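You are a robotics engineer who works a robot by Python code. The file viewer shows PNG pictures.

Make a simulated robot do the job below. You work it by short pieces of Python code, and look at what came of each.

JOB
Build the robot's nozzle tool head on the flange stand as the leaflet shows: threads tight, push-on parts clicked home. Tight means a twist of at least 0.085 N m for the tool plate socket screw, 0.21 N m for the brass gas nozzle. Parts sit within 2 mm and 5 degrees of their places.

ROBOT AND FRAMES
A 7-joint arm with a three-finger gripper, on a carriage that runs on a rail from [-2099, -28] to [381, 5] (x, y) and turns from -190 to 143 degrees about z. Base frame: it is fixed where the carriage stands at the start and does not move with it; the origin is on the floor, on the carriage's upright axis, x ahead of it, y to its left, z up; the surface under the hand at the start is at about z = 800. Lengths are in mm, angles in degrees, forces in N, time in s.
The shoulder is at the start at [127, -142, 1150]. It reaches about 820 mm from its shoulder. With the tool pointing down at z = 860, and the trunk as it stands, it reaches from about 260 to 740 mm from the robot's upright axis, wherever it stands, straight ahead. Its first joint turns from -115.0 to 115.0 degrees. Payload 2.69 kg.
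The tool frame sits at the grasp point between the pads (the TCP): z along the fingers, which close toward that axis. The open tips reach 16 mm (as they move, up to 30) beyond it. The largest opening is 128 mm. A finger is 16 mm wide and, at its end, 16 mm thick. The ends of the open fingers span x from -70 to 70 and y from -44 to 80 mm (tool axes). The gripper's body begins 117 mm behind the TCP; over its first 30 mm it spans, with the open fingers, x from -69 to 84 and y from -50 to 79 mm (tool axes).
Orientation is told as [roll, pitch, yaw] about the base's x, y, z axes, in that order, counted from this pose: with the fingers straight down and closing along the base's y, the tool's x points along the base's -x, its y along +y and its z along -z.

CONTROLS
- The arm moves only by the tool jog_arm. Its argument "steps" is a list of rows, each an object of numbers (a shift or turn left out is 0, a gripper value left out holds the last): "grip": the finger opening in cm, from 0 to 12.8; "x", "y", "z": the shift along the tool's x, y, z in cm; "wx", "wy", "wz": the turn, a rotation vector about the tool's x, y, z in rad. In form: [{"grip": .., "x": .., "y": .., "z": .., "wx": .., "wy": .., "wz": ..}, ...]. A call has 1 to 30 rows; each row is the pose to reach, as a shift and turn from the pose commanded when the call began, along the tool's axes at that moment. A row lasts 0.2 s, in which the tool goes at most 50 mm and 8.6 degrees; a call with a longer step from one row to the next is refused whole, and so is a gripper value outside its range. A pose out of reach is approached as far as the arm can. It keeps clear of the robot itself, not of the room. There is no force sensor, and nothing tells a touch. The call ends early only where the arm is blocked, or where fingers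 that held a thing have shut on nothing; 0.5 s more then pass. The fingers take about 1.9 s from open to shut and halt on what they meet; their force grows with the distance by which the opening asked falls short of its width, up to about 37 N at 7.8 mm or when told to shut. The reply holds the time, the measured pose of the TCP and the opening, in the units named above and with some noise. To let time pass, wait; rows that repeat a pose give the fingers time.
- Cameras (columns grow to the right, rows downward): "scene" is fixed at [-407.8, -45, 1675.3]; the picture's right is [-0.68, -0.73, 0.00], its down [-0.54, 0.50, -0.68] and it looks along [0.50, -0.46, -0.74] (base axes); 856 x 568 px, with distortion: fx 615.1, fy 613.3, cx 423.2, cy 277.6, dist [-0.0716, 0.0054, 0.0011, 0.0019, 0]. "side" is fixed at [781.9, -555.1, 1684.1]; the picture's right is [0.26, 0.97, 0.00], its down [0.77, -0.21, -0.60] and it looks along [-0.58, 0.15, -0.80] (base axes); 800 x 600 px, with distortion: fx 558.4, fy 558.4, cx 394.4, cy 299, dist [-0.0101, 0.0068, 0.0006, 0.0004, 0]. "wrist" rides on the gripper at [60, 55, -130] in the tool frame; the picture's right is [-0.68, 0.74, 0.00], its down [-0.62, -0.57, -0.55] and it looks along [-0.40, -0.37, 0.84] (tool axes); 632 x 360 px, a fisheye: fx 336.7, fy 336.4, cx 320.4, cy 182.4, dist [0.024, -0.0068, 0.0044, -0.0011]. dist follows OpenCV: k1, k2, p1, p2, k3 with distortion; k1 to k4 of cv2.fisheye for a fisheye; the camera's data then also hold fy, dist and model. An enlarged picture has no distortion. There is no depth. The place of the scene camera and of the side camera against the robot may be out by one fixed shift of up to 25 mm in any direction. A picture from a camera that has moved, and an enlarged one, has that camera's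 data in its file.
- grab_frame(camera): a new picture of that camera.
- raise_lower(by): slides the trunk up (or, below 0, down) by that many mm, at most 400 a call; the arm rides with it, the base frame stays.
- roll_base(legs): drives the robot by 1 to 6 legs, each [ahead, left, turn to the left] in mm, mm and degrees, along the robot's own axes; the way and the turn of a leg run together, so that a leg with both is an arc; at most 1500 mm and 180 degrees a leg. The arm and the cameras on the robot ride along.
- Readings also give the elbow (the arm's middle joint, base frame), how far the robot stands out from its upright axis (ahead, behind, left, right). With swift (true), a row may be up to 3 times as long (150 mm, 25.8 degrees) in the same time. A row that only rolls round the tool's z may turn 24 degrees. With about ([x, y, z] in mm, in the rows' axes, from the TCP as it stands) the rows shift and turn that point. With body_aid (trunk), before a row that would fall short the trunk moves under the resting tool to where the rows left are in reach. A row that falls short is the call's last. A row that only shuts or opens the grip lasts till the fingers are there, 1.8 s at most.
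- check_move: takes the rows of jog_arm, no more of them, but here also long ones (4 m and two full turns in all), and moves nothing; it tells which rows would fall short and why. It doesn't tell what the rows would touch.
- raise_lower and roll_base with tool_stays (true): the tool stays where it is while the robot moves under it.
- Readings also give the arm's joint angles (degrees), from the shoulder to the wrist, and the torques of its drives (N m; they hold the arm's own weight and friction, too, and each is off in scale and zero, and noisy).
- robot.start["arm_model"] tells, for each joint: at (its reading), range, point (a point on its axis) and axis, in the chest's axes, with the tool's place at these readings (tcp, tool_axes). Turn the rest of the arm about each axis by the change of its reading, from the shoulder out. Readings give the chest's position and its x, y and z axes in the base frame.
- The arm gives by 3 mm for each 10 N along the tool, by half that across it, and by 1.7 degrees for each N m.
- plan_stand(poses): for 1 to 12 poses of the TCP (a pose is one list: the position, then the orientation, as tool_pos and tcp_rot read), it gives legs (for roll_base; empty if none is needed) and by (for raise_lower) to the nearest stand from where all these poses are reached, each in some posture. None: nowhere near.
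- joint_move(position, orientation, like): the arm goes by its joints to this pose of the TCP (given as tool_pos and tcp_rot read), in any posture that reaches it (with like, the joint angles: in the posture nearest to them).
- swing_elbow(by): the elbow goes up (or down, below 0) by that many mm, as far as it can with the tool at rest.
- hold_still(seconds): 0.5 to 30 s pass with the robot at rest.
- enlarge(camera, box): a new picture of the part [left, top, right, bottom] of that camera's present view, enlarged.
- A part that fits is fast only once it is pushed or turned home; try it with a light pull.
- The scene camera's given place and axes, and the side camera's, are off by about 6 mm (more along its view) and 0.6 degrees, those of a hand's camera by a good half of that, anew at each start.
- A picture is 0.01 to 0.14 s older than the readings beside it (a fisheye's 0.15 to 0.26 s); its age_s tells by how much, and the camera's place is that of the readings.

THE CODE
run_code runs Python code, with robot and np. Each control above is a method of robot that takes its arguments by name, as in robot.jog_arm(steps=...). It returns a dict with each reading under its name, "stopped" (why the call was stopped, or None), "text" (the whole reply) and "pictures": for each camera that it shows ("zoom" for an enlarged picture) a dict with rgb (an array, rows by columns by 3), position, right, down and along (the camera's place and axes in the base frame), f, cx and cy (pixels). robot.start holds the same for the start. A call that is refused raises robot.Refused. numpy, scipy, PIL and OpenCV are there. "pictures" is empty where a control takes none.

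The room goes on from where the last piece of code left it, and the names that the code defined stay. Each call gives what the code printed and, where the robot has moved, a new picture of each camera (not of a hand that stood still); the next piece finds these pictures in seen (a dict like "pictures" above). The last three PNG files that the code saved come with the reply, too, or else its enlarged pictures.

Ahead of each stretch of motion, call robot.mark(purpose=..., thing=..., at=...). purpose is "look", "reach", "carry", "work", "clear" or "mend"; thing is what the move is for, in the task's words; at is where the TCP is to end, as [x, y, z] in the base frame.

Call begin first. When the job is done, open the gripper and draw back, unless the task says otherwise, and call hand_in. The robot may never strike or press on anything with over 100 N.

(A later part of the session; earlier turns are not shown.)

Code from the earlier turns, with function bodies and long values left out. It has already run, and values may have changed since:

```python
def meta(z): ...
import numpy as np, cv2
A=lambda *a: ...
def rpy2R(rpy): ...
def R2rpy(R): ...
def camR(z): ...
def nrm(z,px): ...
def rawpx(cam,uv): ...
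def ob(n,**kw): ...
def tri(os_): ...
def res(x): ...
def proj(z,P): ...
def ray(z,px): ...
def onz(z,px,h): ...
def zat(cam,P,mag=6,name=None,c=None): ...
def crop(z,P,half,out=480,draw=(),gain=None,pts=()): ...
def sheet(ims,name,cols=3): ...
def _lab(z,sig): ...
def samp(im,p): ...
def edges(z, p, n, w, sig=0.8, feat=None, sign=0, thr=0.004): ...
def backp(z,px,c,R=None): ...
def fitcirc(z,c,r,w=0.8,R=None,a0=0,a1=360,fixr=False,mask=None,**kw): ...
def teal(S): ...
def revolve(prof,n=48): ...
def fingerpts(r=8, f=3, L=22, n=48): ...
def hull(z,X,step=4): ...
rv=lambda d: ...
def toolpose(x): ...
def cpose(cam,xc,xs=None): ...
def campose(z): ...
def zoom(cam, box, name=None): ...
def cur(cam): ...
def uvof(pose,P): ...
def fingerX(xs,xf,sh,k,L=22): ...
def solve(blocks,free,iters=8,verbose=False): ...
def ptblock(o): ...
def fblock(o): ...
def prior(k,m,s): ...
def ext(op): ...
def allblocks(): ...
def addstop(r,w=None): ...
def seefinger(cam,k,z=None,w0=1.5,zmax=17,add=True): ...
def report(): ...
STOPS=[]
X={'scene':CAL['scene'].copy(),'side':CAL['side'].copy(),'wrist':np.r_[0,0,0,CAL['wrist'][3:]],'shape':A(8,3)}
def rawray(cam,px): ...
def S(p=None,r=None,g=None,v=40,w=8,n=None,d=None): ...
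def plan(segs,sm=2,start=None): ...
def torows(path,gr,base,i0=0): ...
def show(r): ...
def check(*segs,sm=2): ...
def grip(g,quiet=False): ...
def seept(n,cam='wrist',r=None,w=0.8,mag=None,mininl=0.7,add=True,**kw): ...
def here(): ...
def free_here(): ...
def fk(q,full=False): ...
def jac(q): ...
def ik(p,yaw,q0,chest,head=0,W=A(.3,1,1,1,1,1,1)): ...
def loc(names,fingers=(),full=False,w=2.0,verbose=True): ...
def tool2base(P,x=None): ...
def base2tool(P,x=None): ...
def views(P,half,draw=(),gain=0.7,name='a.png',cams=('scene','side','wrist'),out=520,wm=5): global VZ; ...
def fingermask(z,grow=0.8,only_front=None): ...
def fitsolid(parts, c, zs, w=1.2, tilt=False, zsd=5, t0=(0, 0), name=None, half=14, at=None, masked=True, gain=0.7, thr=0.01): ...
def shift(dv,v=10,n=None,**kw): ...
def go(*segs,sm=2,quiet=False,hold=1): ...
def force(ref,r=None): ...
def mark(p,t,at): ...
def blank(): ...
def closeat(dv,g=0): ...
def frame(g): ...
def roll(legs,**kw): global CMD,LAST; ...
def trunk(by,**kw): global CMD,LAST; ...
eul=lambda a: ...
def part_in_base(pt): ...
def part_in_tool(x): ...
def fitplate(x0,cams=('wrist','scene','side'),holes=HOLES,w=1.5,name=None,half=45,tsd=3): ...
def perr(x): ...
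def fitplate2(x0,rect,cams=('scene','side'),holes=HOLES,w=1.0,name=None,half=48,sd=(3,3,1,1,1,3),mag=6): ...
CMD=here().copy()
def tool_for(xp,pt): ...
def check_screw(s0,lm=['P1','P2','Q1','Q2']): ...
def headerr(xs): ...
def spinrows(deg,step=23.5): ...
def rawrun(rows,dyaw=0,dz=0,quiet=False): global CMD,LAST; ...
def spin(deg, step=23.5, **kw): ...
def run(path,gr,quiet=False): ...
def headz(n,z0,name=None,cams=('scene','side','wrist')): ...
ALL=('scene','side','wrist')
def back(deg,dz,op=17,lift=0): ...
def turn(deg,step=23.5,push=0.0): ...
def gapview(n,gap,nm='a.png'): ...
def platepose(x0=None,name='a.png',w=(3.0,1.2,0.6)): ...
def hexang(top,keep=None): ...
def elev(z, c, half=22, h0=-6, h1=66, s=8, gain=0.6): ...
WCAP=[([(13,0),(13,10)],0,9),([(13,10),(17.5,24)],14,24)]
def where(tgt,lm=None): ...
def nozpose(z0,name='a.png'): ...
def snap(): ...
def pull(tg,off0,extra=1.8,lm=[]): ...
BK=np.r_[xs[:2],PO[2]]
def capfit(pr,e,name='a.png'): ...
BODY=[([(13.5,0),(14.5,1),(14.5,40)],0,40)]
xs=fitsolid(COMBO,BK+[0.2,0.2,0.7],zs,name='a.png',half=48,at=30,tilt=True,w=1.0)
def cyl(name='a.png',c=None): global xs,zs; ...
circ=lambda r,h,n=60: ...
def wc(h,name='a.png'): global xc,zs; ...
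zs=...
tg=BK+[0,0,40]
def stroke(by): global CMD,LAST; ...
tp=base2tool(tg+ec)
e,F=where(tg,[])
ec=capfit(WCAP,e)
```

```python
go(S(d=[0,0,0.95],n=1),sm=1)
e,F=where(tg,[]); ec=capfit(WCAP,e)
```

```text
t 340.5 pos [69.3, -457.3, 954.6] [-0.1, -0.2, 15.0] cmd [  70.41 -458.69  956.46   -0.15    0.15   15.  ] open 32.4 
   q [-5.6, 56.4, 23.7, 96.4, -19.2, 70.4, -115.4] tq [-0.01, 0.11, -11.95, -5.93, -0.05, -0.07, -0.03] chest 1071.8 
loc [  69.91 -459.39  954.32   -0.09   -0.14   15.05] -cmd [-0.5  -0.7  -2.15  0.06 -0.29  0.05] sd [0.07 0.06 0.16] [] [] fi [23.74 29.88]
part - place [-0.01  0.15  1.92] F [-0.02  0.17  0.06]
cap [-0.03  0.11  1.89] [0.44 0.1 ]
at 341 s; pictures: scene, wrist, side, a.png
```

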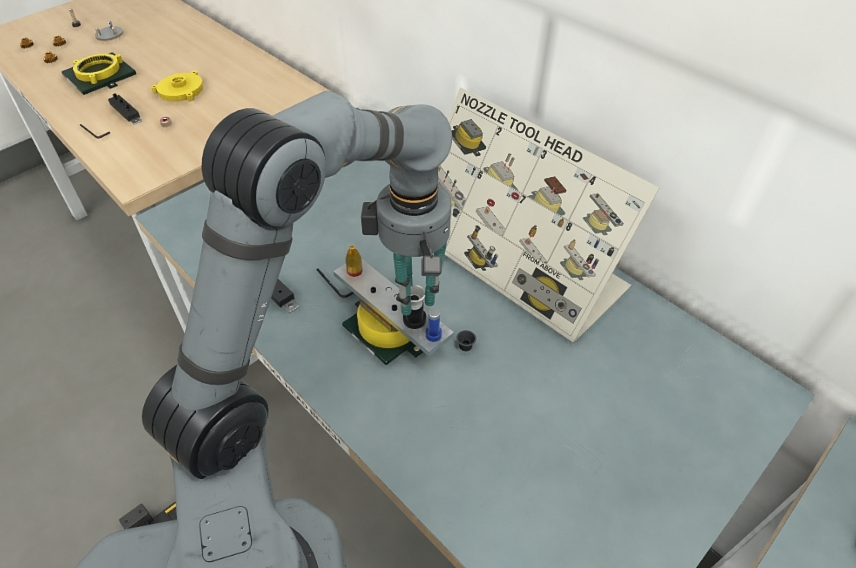

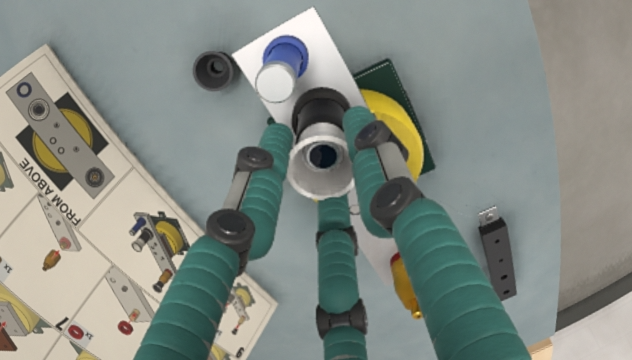

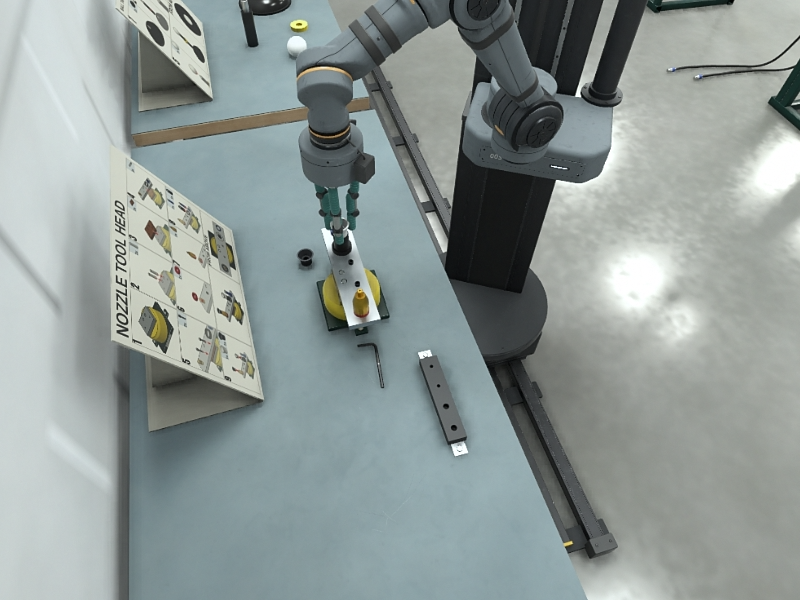

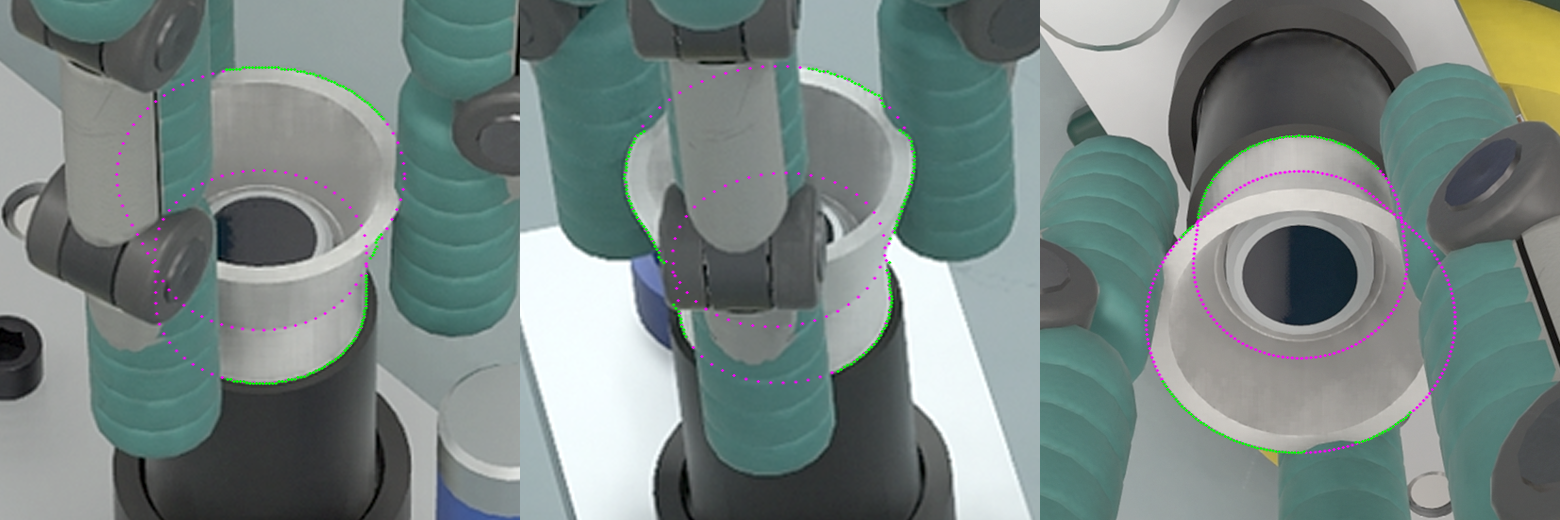

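```python
mark('mend','black cylinder with white cap',[70.0,-459.4,925])
go(S(d=[0,0,0],g=42,n=3),S(d=[-0.1,-0.1,927.2-CMD[2]],n=4),sm=1)
loc([],fingers=ALL); print('TCP-BK',here()[:3]-BK)
cyl(c=BK+[0,0,1.0])
```

```text
t 342.9 pos [68.0, -459.7, 924.5] [-0.1, -0.2, 15.0] cmd [  70.31 -458.79  927.2    -0.15    0.15   15.  ] open 41.4 
   q [-6.8, 58.1, 26.8, 99.0, -16.9, 63.4, -113.6] tq [-0.26, 0.52, -12.42, -5.56, 0.01, -0.09, -0.13] chest 1071.9 
loc [  68.75 -459.88  924.6    -0.07   -0.18   14.98] -cmd [-1.57 -1.1  -2.6   0.08 -0.33 -0.02] sd [0.1  0.06 0.21] [] [] fi [28.77 30.1 ]
TCP-BK [-1.27 -0.5  44.03]
cyl [-0.17  0.31  1.  ] [-0.13 -0.14]
at 343 s; pictures: scene, wrist, side, a.png
```

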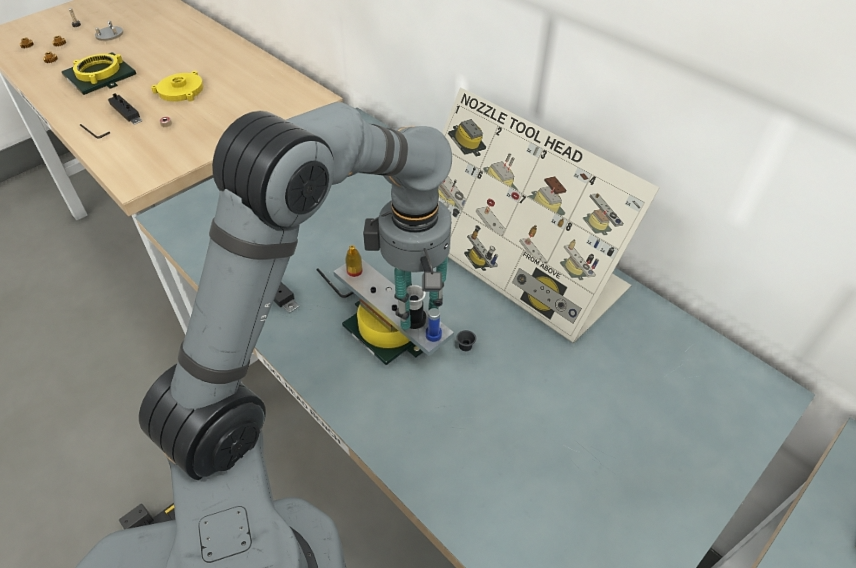

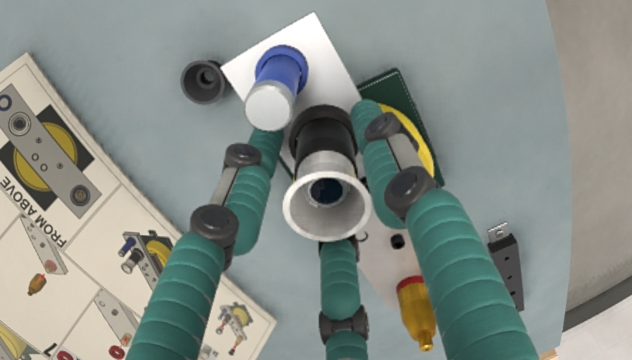

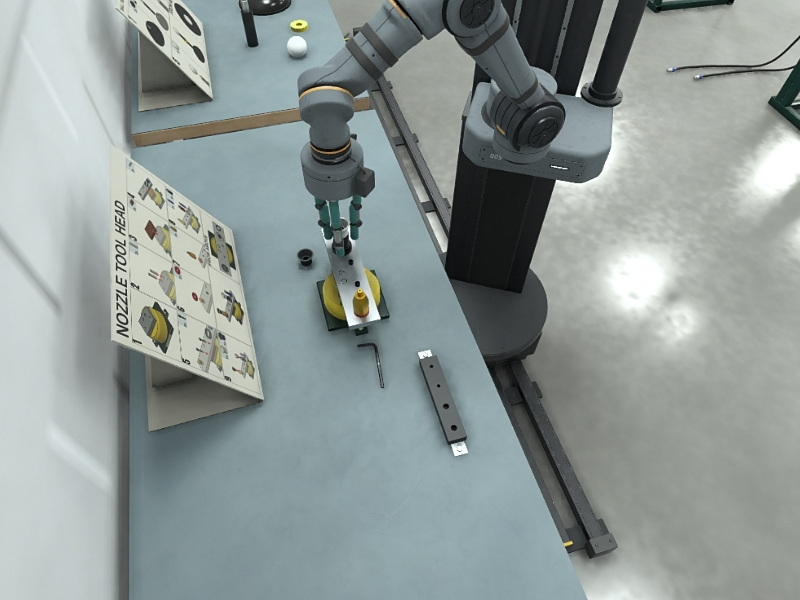

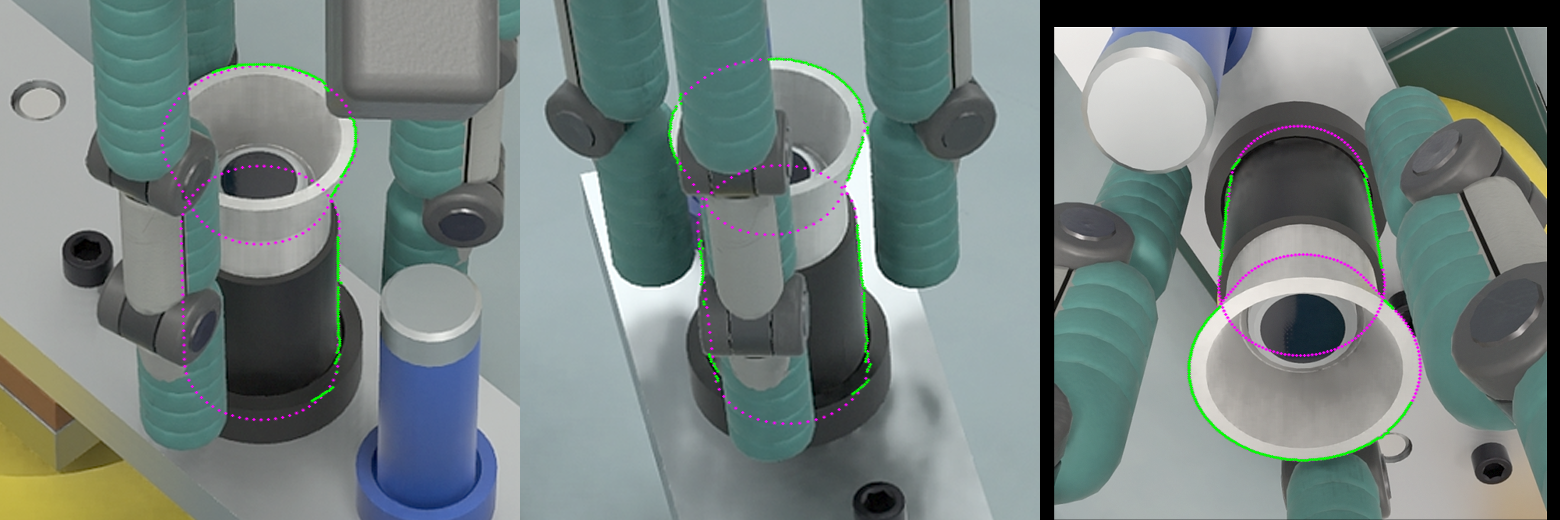

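```python
ref=len(STOPS)-1
closeat([0.7,0.45,0.3],26)
loc([],fingers=ALL); print('TCP-BK',here()[:3]-BK,'F',force(ref))
cyl(c=xs[:3])
```

```text
t 344.1 pos [68.7, -458.0, 925.1] [-0.1, -0.2, 15.0] cmd [  71.01 -458.34  927.5    -0.15    0.15   15.  ] open 31.1 
   q [-6.9, 58.2, 26.7, 99.2, -16.9, 63.3, -113.4] tq [0.04, 0.01, -12.14, -5.78, -0.05, -0.01, -0.06] chest 1071.8 
loc [  69.32 -459.01  924.87   -0.06   -0.17   15.02] -cmd [-1.7  -0.67 -2.63  0.09 -0.32  0.02] sd [0.09 0.07 0.17] [] [] fi [22.33 29.74]
TCP-BK [-0.7   0.38 44.31] F [ 0.15 -0.19  0.01]
cyl [0.46 0.25 1.43] [-0.13 -1.03]
at 344 s; pictures: scene, wrist, side, a.png
```

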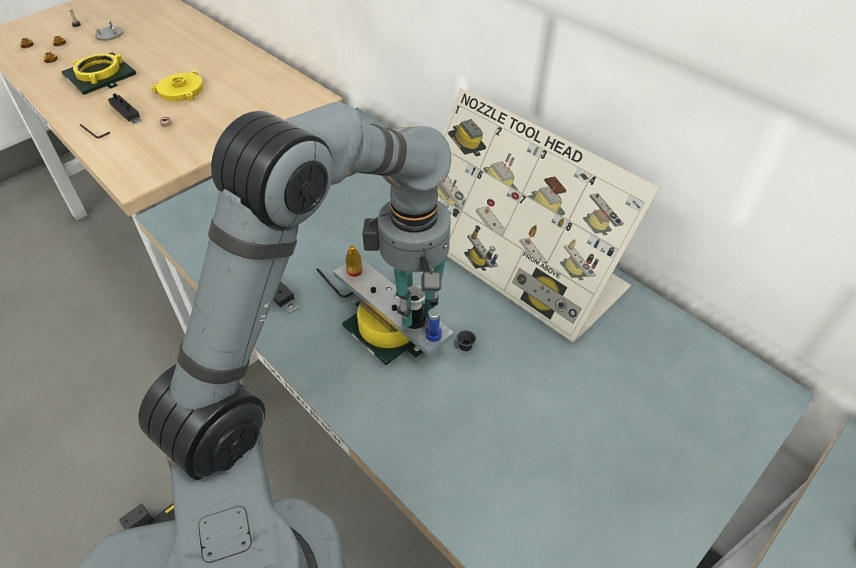

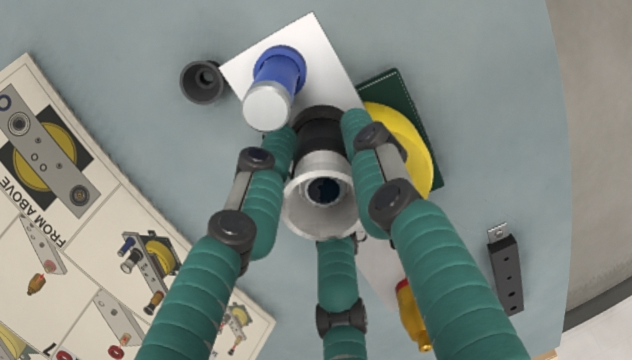

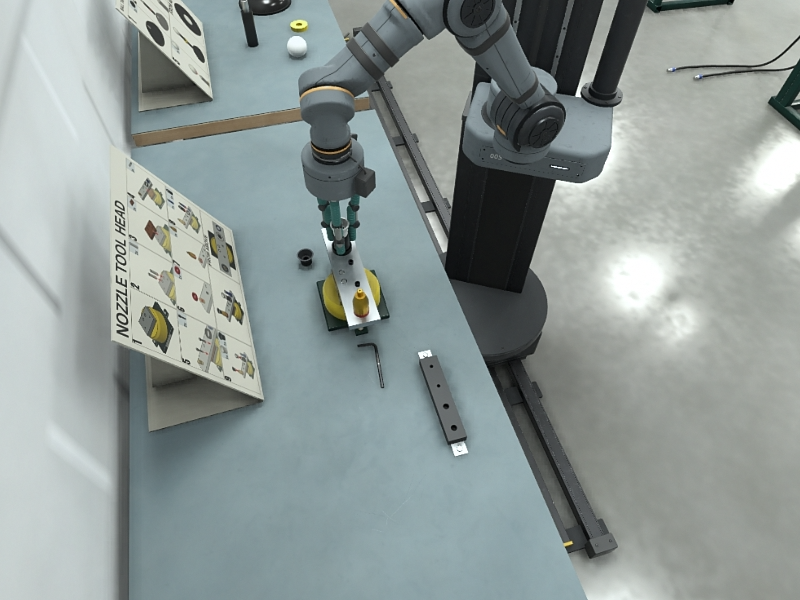

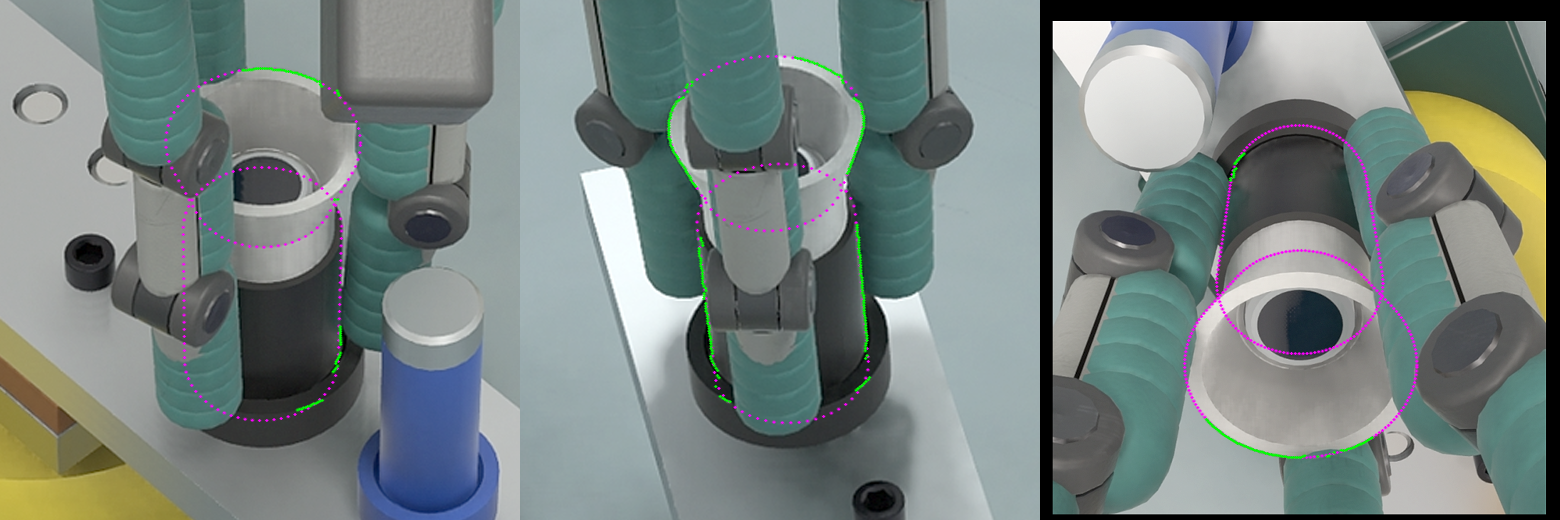

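```python
tp=A(-0.33,0.09,42.9)
go(S(d=[0.4,-0.3,15,0,0.4,0],n=3),sm=1)
ref=len(STOPS)-1
e,F=where(BK,[]); cyl(); print(tp,base2tool(xs[:3]))
for j in range(2): cyl(None)
```

```text
t 345.2 pos [71.4, -459.8, 940.6] [-0.4, 0.4, 15.0] cmd [  71.41 -458.64  942.5    -0.15    0.55   15.  ] open 31.1 
   q [-6.5, 57.0, 24.9, 98.1, -18.4, 66.4, -113.5] tq [0.5, -0.34, -11.81, -6.25, -0.11, 0.04, -0.1] chest 1071.8 
loc [  71.14 -458.83  939.64   -0.35    0.36   15.01] -cmd [-0.27 -0.19 -2.86 -0.2  -0.19  0.01] sd [0.09 0.06 0.17] [] [] fi [22.32 29.68]
part - place [ 1.23  0.41 16.18] F [0. 0. 0.]
cyl [ 1.48  0.19 16.24] [-0.39 -0.23]
[-0.33  0.09 42.9 ] [-0.51 -0.18 42.84]
cyl [ 1.47  0.22 16.23] [-0.34 -0.22]
cyl [ 1.47  0.22 16.23] [-0.34 -0.22]
at 345 s; pictures: scene, wrist, side, a.png
```

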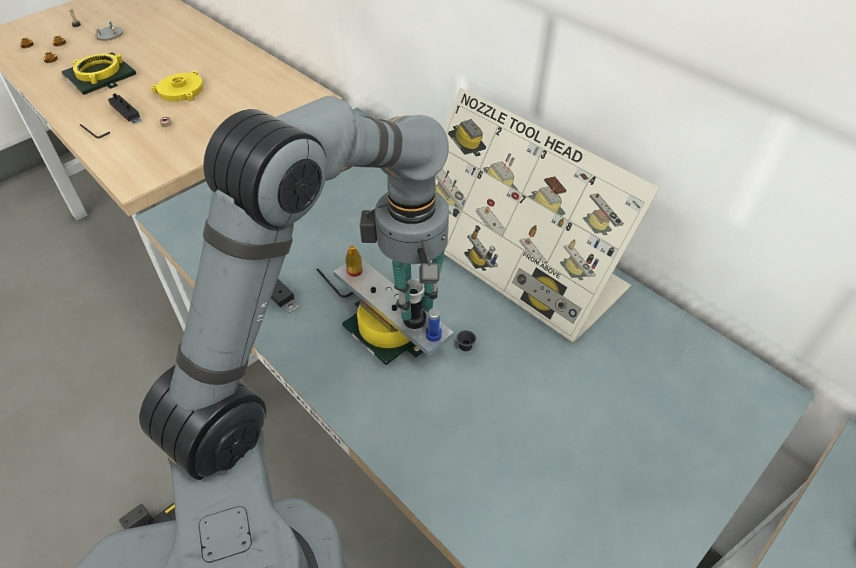

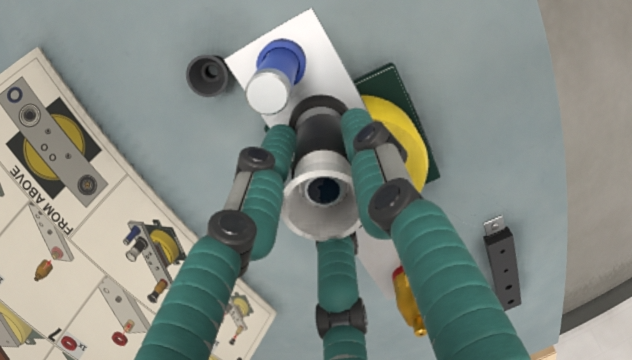

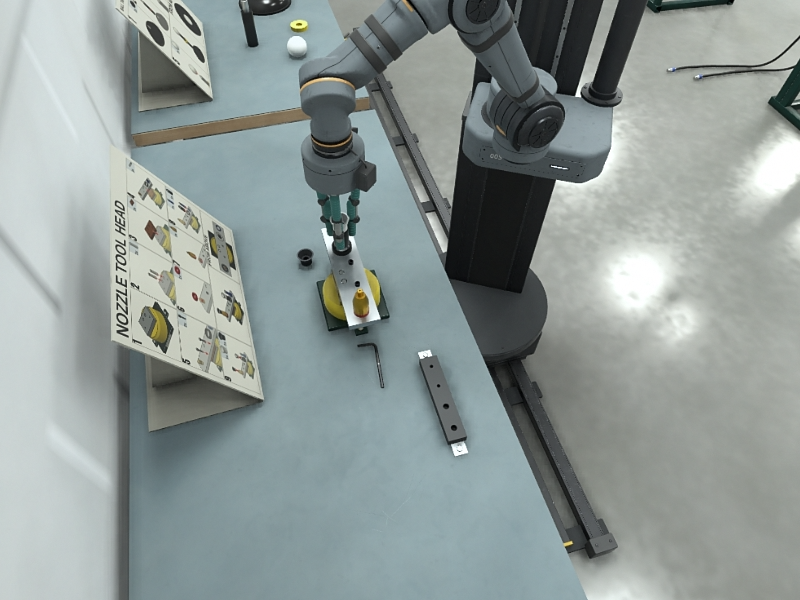

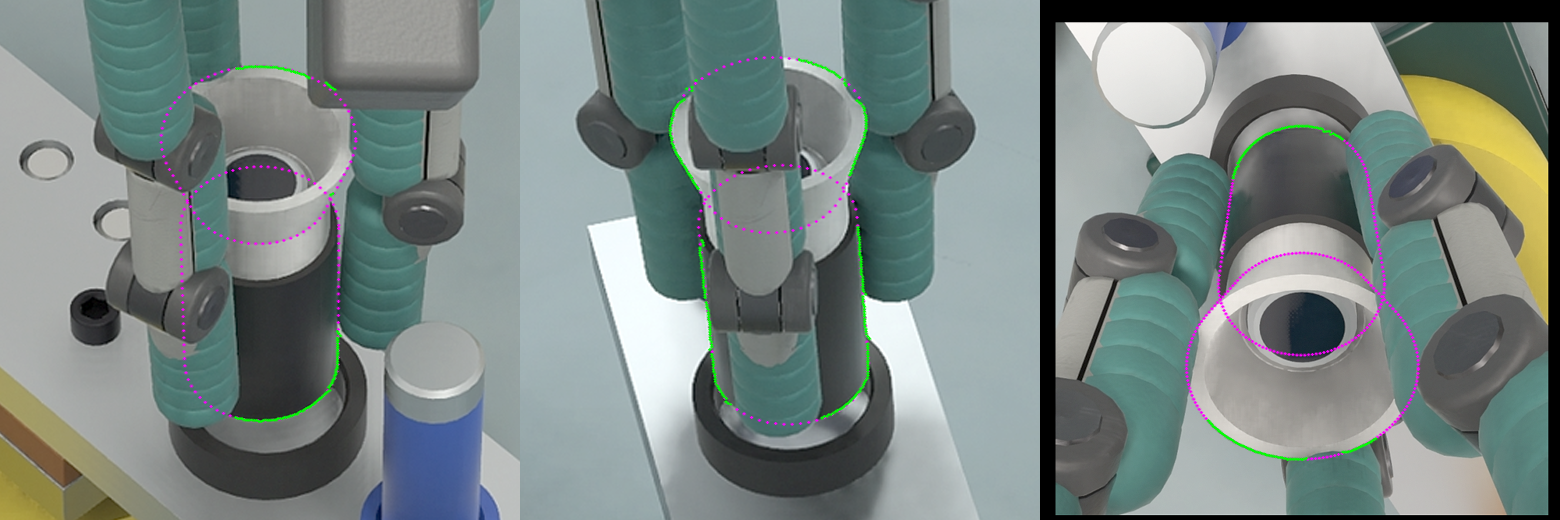

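```python
tp=base2tool(xs[:3])
mark('work','black cylinder with white cap',[69.9,-459.3,923.7])
go(S(d=[-0.95,0,-4.5,0.25,0.25,0],n=2),S(d=[0,0,-8],n=3),sm=1)
e,F=where(BK,[]); off0=(here()-CMD)[2]
if e[2]<5 and F[2]<4:
    go(S(d=[-0.5*e[0],-0.5*e[1],-(e[2]-0.2)-4.6],n=4),sm=1)
    e,F=where(BK,[])
cyl()
```

```text
t 346.7 pos [69.3, -459.6, 926.6] [0.2, 0.5, 15.0] cmd [  70.46 -458.64  930.      0.1     0.8    15.  ] open 31.1 
   q [-6.7, 57.3, 26.5, 98.7, -18.1, 64.2, -112.7] tq [0.13, 0.67, -12.37, -5.76, -0.12, -0.1, -0.14] chest 1071.8 
loc [  69.5  -459.47  927.45    0.23    0.57   15.04] -cmd [-0.96 -0.83 -2.55  0.13 -0.23  0.04] sd [0.09 0.07 0.18] [] [] fi [22.34 29.58]
part - place [-0.44 -0.05  4.03] F [ 0.22  0.23 -0.12]
t 348.0 pos [68.7, -458.5, 924.2] [-0.1, 0.3, 15.1] cmd [  70.68 -458.61  921.57    0.1     0.8    15.  ] open 31.1 
   q [-6.9, 57.6, 26.9, 99.2, -17.6, 62.9, -112.4] tq [0.85, 0.52, -8.64, -3.62, -0.55, 0.13, -0.09] chest 1072.0 
loc [  69.77 -459.21  923.68   -0.12    0.34   15.09] -cmd [-0.91 -0.59  2.11 -0.22 -0.46  0.09] sd [0.09 0.07 0.17] [] [] fi [22.3  29.71]
part - place [0.07 0.01 0.26] F [ 2.11 -0.79  8.82]
cyl [ 0.51 -0.01  0.18] [-0.14 -0.48]
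at 348 s; pictures: scene, wrist, side, a.png
```

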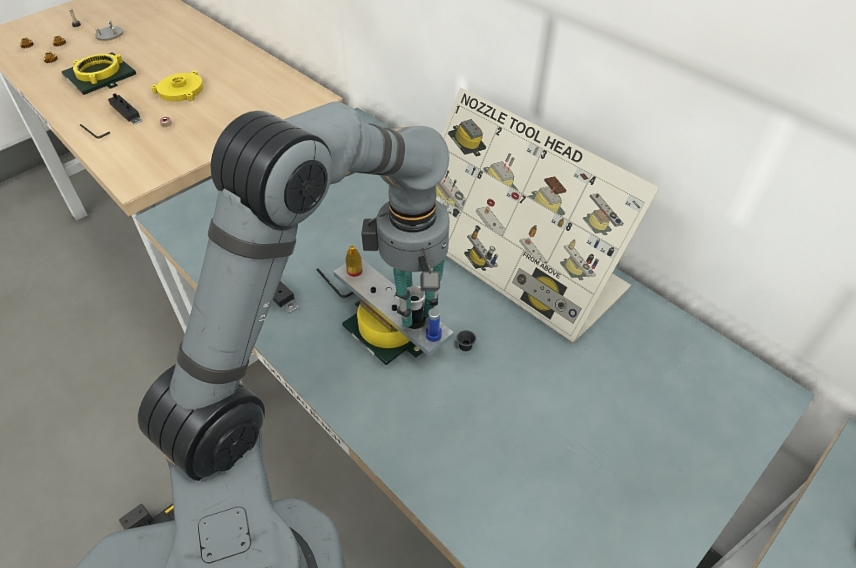

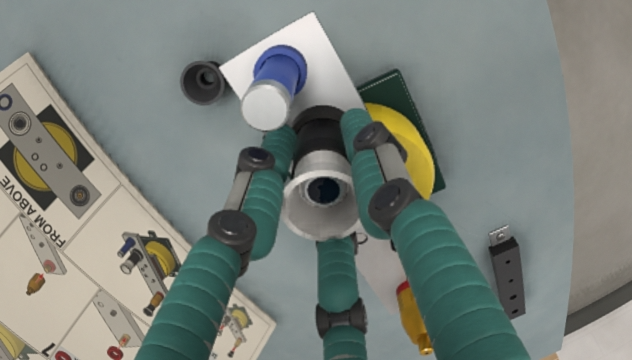

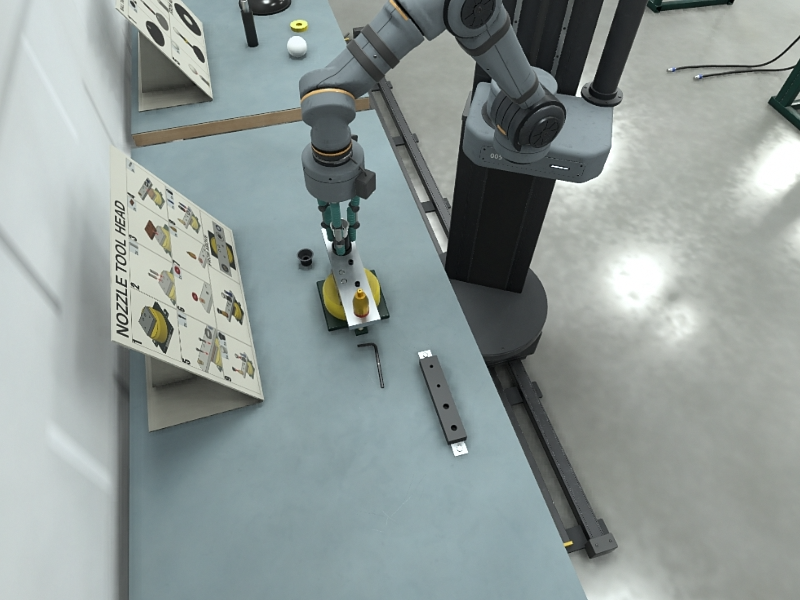

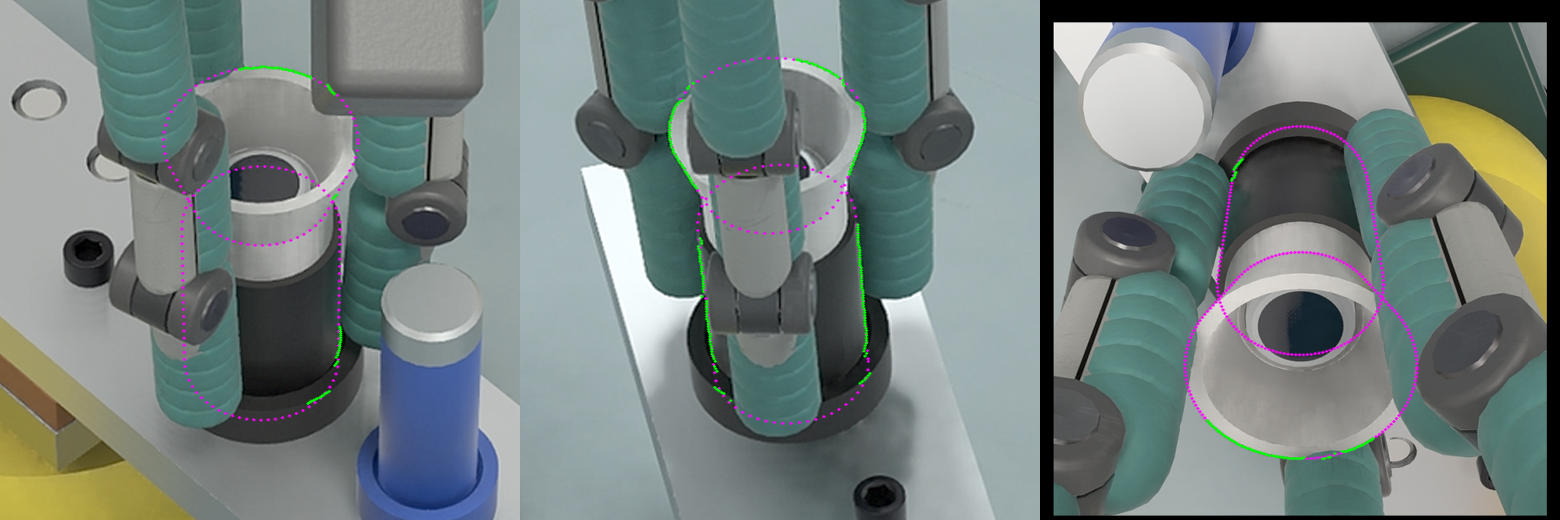

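```python
go(S(d=[0.05,0,6.0,-0.1,-0.2,0],n=3),sm=1)
e,F=where(BK,[]); cyl()
```

```text
t 349.1 pos [68.7, -458.5, 924.2] [0.1, 0.5, 15.1] cmd [  70.73 -458.61  927.57   -0.      0.6    15.  ] open 31.1 
   q [-6.8, 57.5, 26.8, 99.2, -17.7, 63.2, -112.4] tq [0.18, -0.04, -12.89, -6.58, -0.08, -0.05, -0.07] chest 1072.4 
loc [  69.85 -459.3   923.79    0.1     0.51   15.08] -cmd [-0.88 -0.69 -3.78  0.1  -0.09  0.08] sd [0.09 0.07 0.17] [] [] fi [22.3  29.82]
part - place [-0.01  0.04  0.37] F [-0.16  0.24 -2.27]
cyl [0.78 0.06 0.28] [ 0.04 -0.66]
at 349 s; pictures: scene, wrist, side, a.png
```

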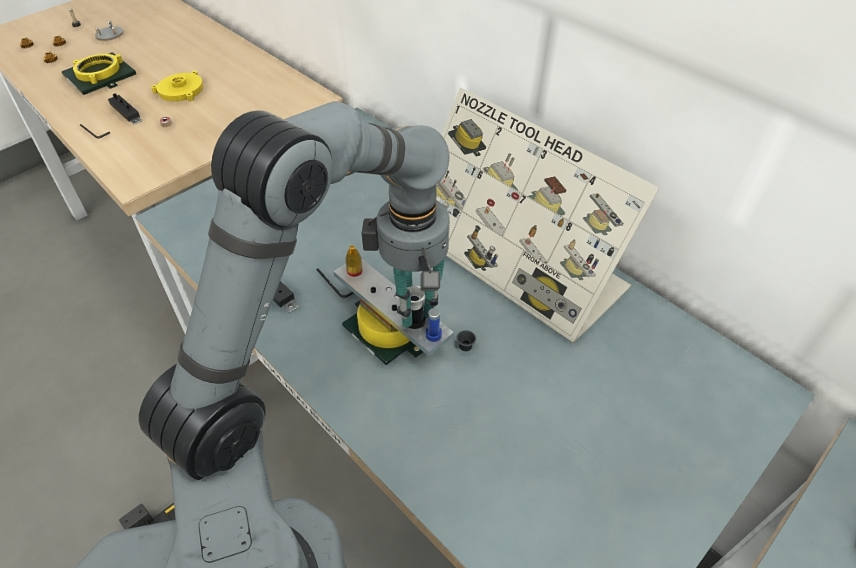

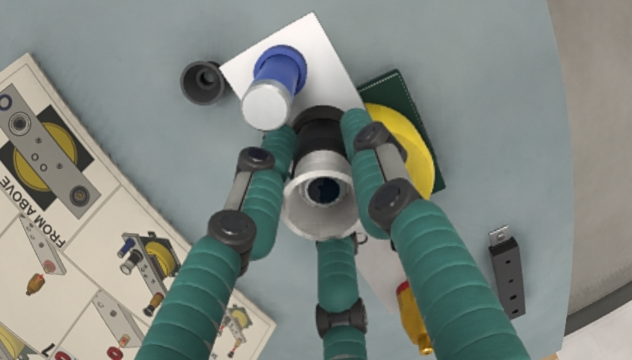

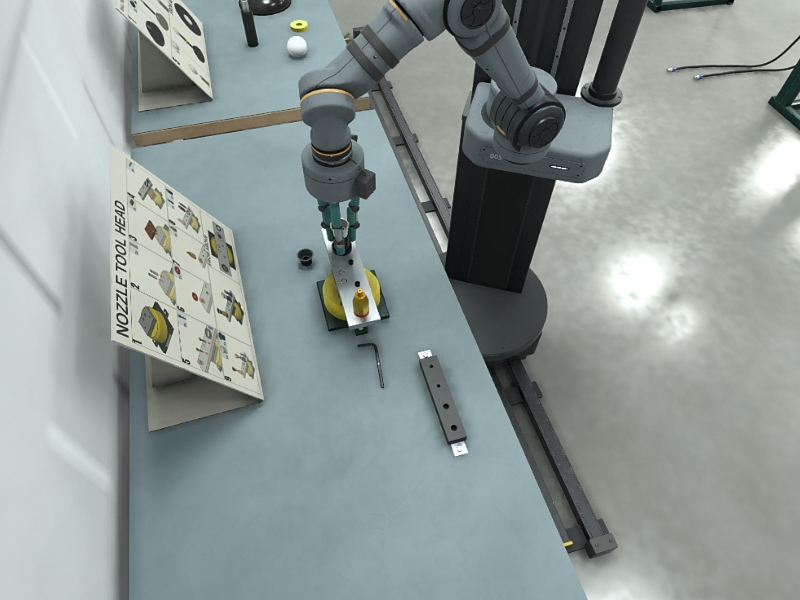

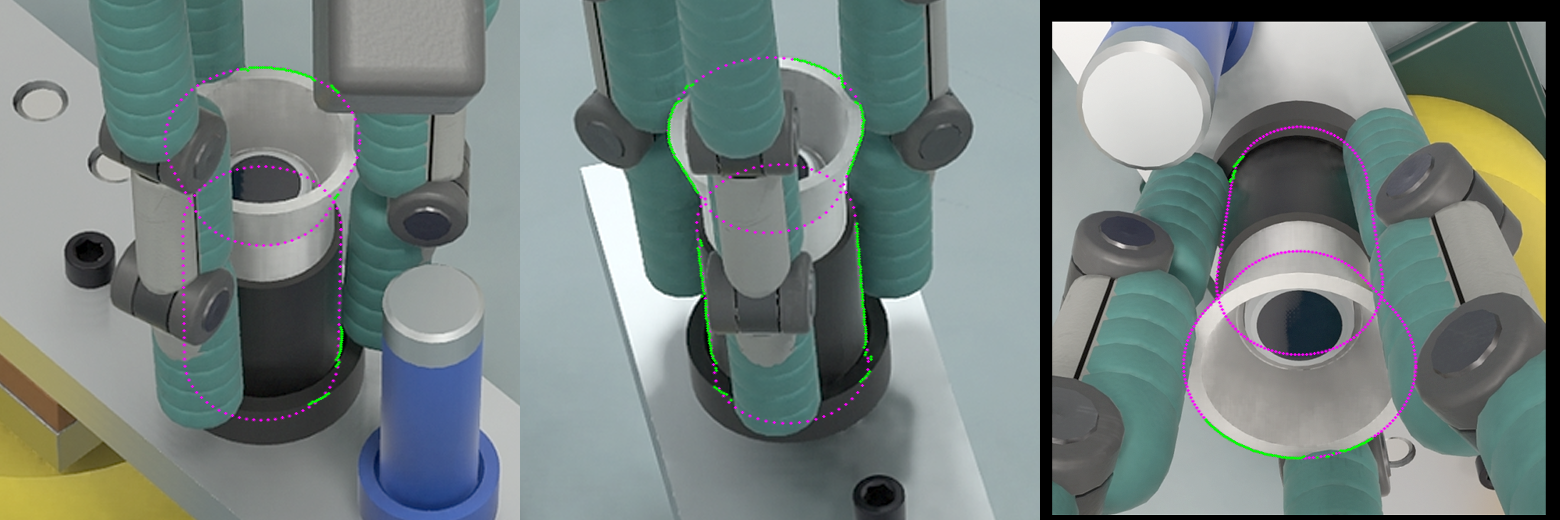

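```python
mark('clear','black cylinder with white cap',here()[:3])
run(np.array([CMD.copy()]*2),{0:44})
loc([],fingers=ALL); print('TCP-BK',here()[:3]-BK,'F',force(ref))
cyl(c=BK+[0,0,0.7])
sheet([crop(z,BK+[0,0,45],26,out=760,gain=0.6,draw=[circ(BK+[0,0,40.2],14.5),circ(BK+[0,0,40.5],13)]) for z in (zs[0],zs[2])],'b.png',2)
```

```text
t 350.1 pos [69.2, -459.7, 923.9] [0.1, 0.5, 15.1] cmd [  70.73 -458.61  927.57   -0.      0.6    15.  ] open 44.3 
   q [-6.8, 57.4, 26.8, 99.1, -17.8, 63.5, -112.4] tq [0.08, 0.08, -11.88, -5.74, -0.06, -0.02, -0.07] chest 1072.5 
loc [  69.9  -459.41  924.58    0.07    0.49   15.13] -cmd [-0.83 -0.79 -2.98  0.07 -0.11  0.13] sd [0.09 0.06 0.21] [] [] fi [30.23 29.91]
TCP-BK [-0.11 -0.02 44.01] F [-0.15  0.05  0.71]
cyl [-0.07  0.06  0.18] [-0.02  0.04]
at 350 s; pictures: scene, wrist, side, a.png, b.png
```

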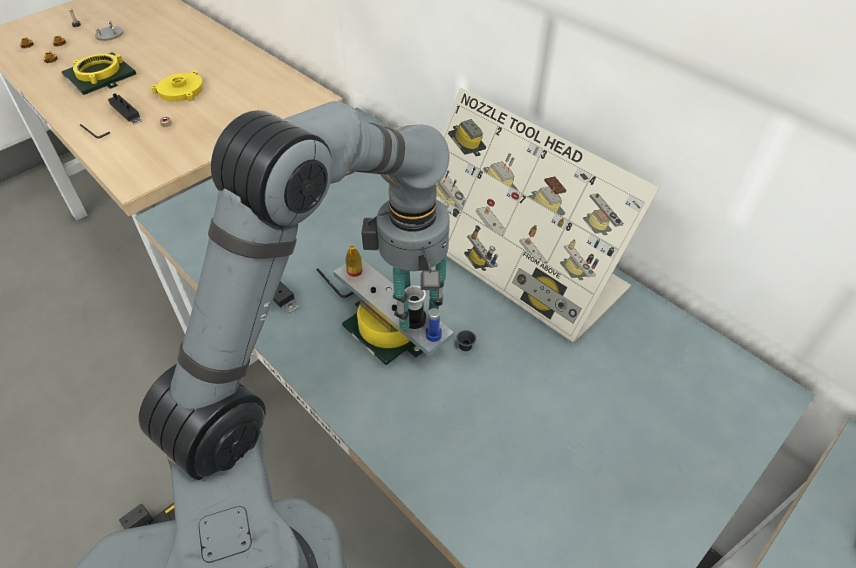

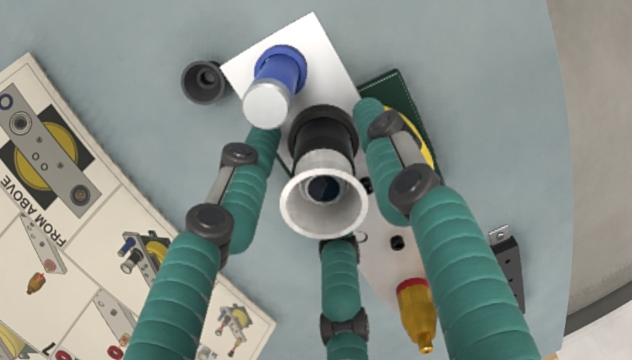

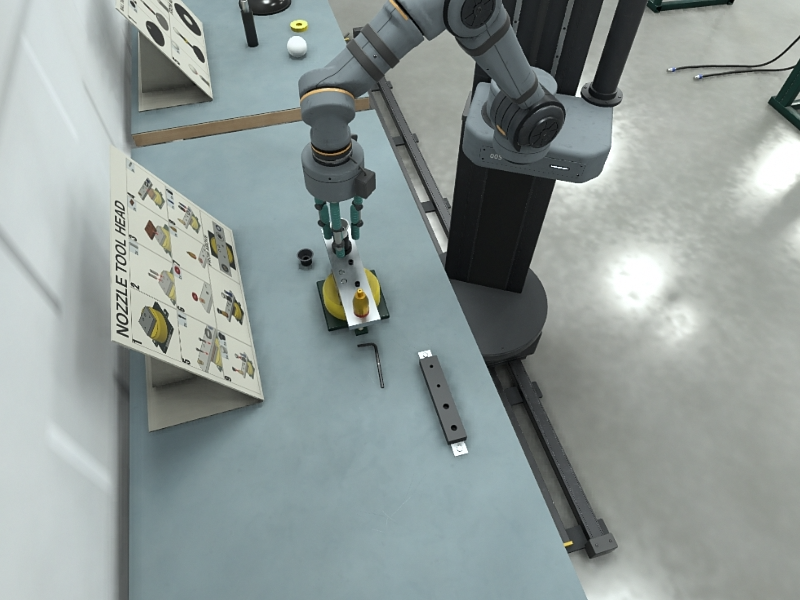

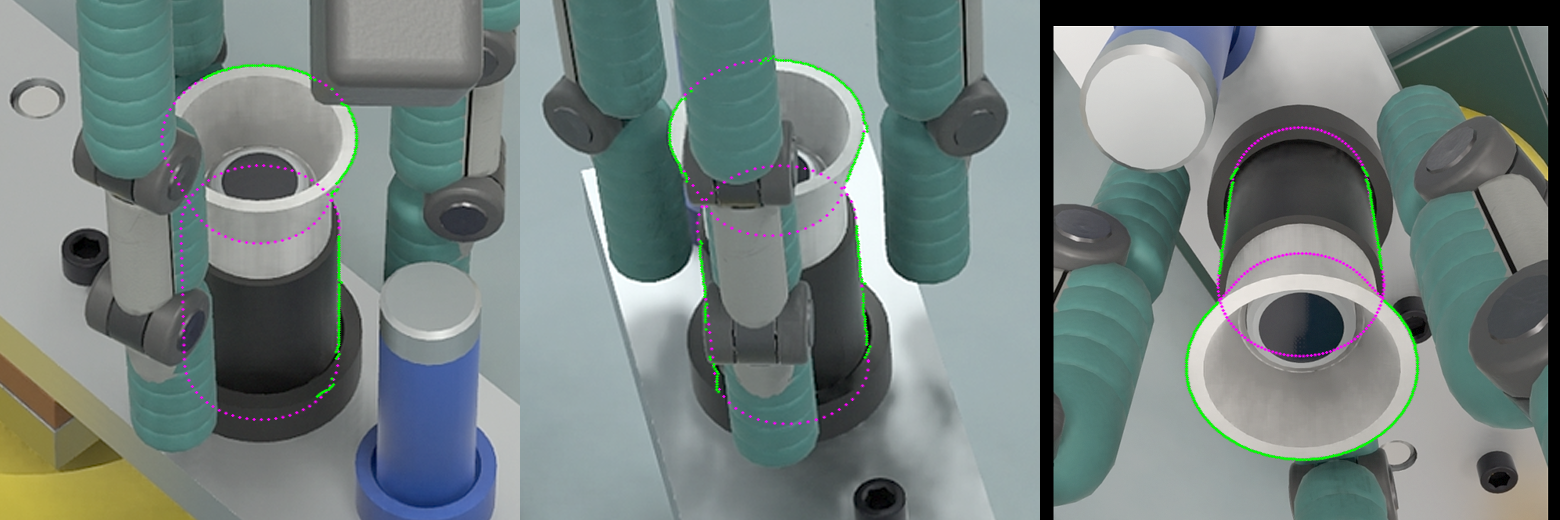

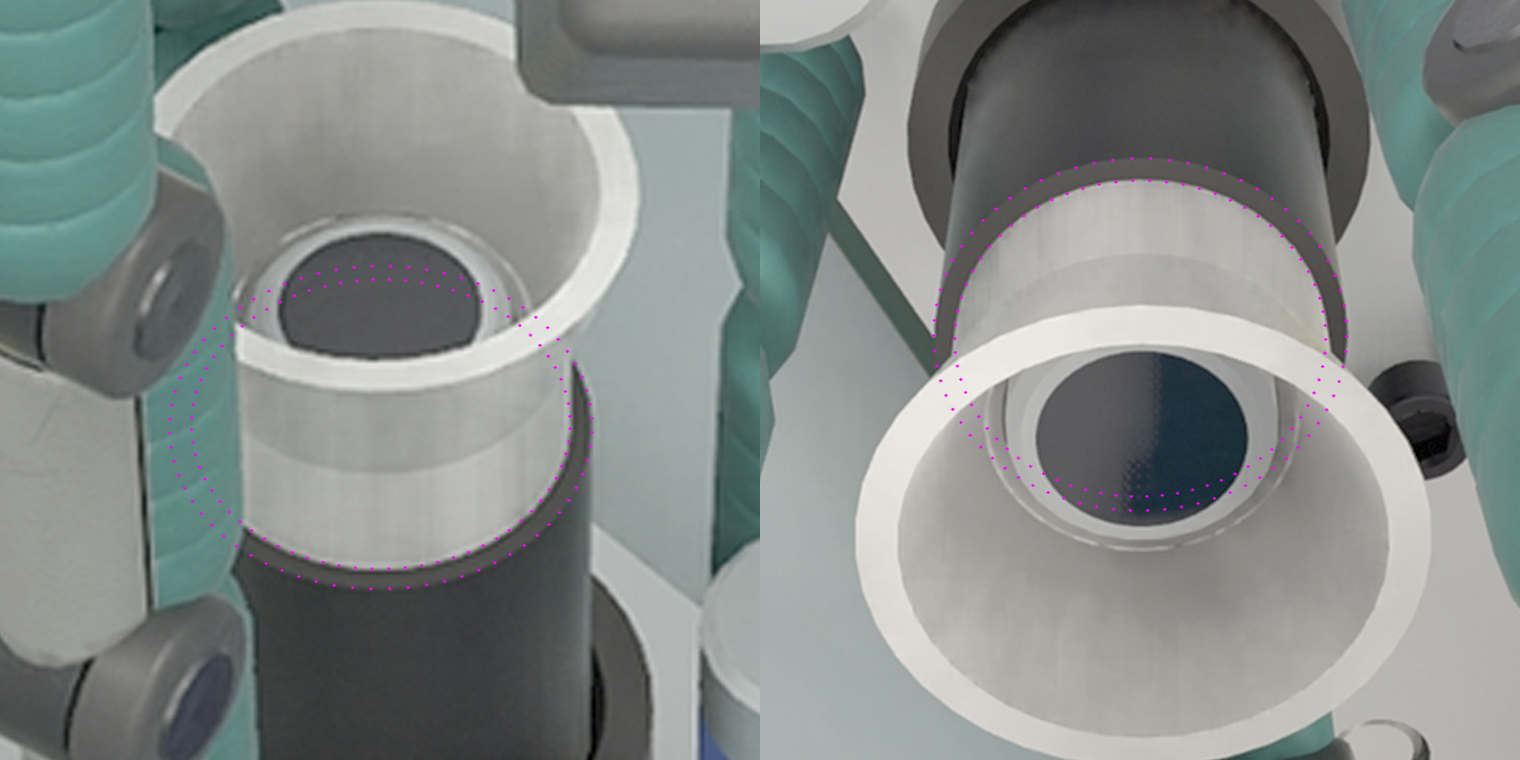

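```python
u=A(np.cos(np.radians(105)),np.sin(np.radians(105)),0)
def rimfit(name=None):
    zs=[zat(k,BK+[0,0,45],6 if k!='wrist' else 4) for k in ALL]
    xc=fitsolid(WCAP,BK+[0,0,40.55],zs[:2],tilt=False,w=0.9,name=name,half=32,at=8)
    xb=fitsolid([(BODY[0][0],12,38)],BK+[0,0,0.2],zs[:2],tilt=False,w=0.8,zsd=0.01)
    return xc[:3]-BK,xb[:3]-BK
def probe():
    loc([],fingers=ALL); k=len(STOPS)-1
    gap=(here()[:3]-BK)@u+X['fi%d'%k][0]-7.9-17.5; F=force(ref); c,b=rimfit('a.png')
    print('gap %.2f  F.u %.2f'%(gap,F@u),F,'cap',c,'body',b); return gap,F@u,c
ref=len(STOPS)-1; print(rimfit())
mark('work','white cap',BK+[0,0,68]-4.9*u)
go(S(d=[0,0,12,0,-0.2,0],n=2),S(d=list(-4.1*u+[0,0,12])+[0,-0.2,0],n=2),sm=1)
gap,Fu,c0=probe()
```

```text
(array([ 0.04,  0.08, 40.62]), array([0.05, 0.05, 0.2 ]))
t 351.4 pos [71.4, -463.3, 949.9] [0.2, 0.2, 15.2] cmd [  71.79 -462.57  951.57   -0.      0.2    15.  ] open 44.3 
   q [-4.6, 54.9, 24.8, 96.0, -19.4, 69.8, -114.5] tq [0.41, -0.19, -11.62, -6.12, -0.1, 0.03, -0.12] chest 1072.5 
loc [  71.15 -463.11  948.12    0.23    0.18   15.18] -cmd [-0.64 -0.53 -3.44  0.23 -0.02  0.18] sd [0.08 0.06 0.17] [] [] fi [30.16 30.14]
gap 0.87  F.u -0.07 [ 0.12 -0.04 -0.16] cap [ 0.03  0.09 40.62] body [0.1  0.02 0.2 ]
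at 351 s; pictures: scene, wrist, side, a.png
```

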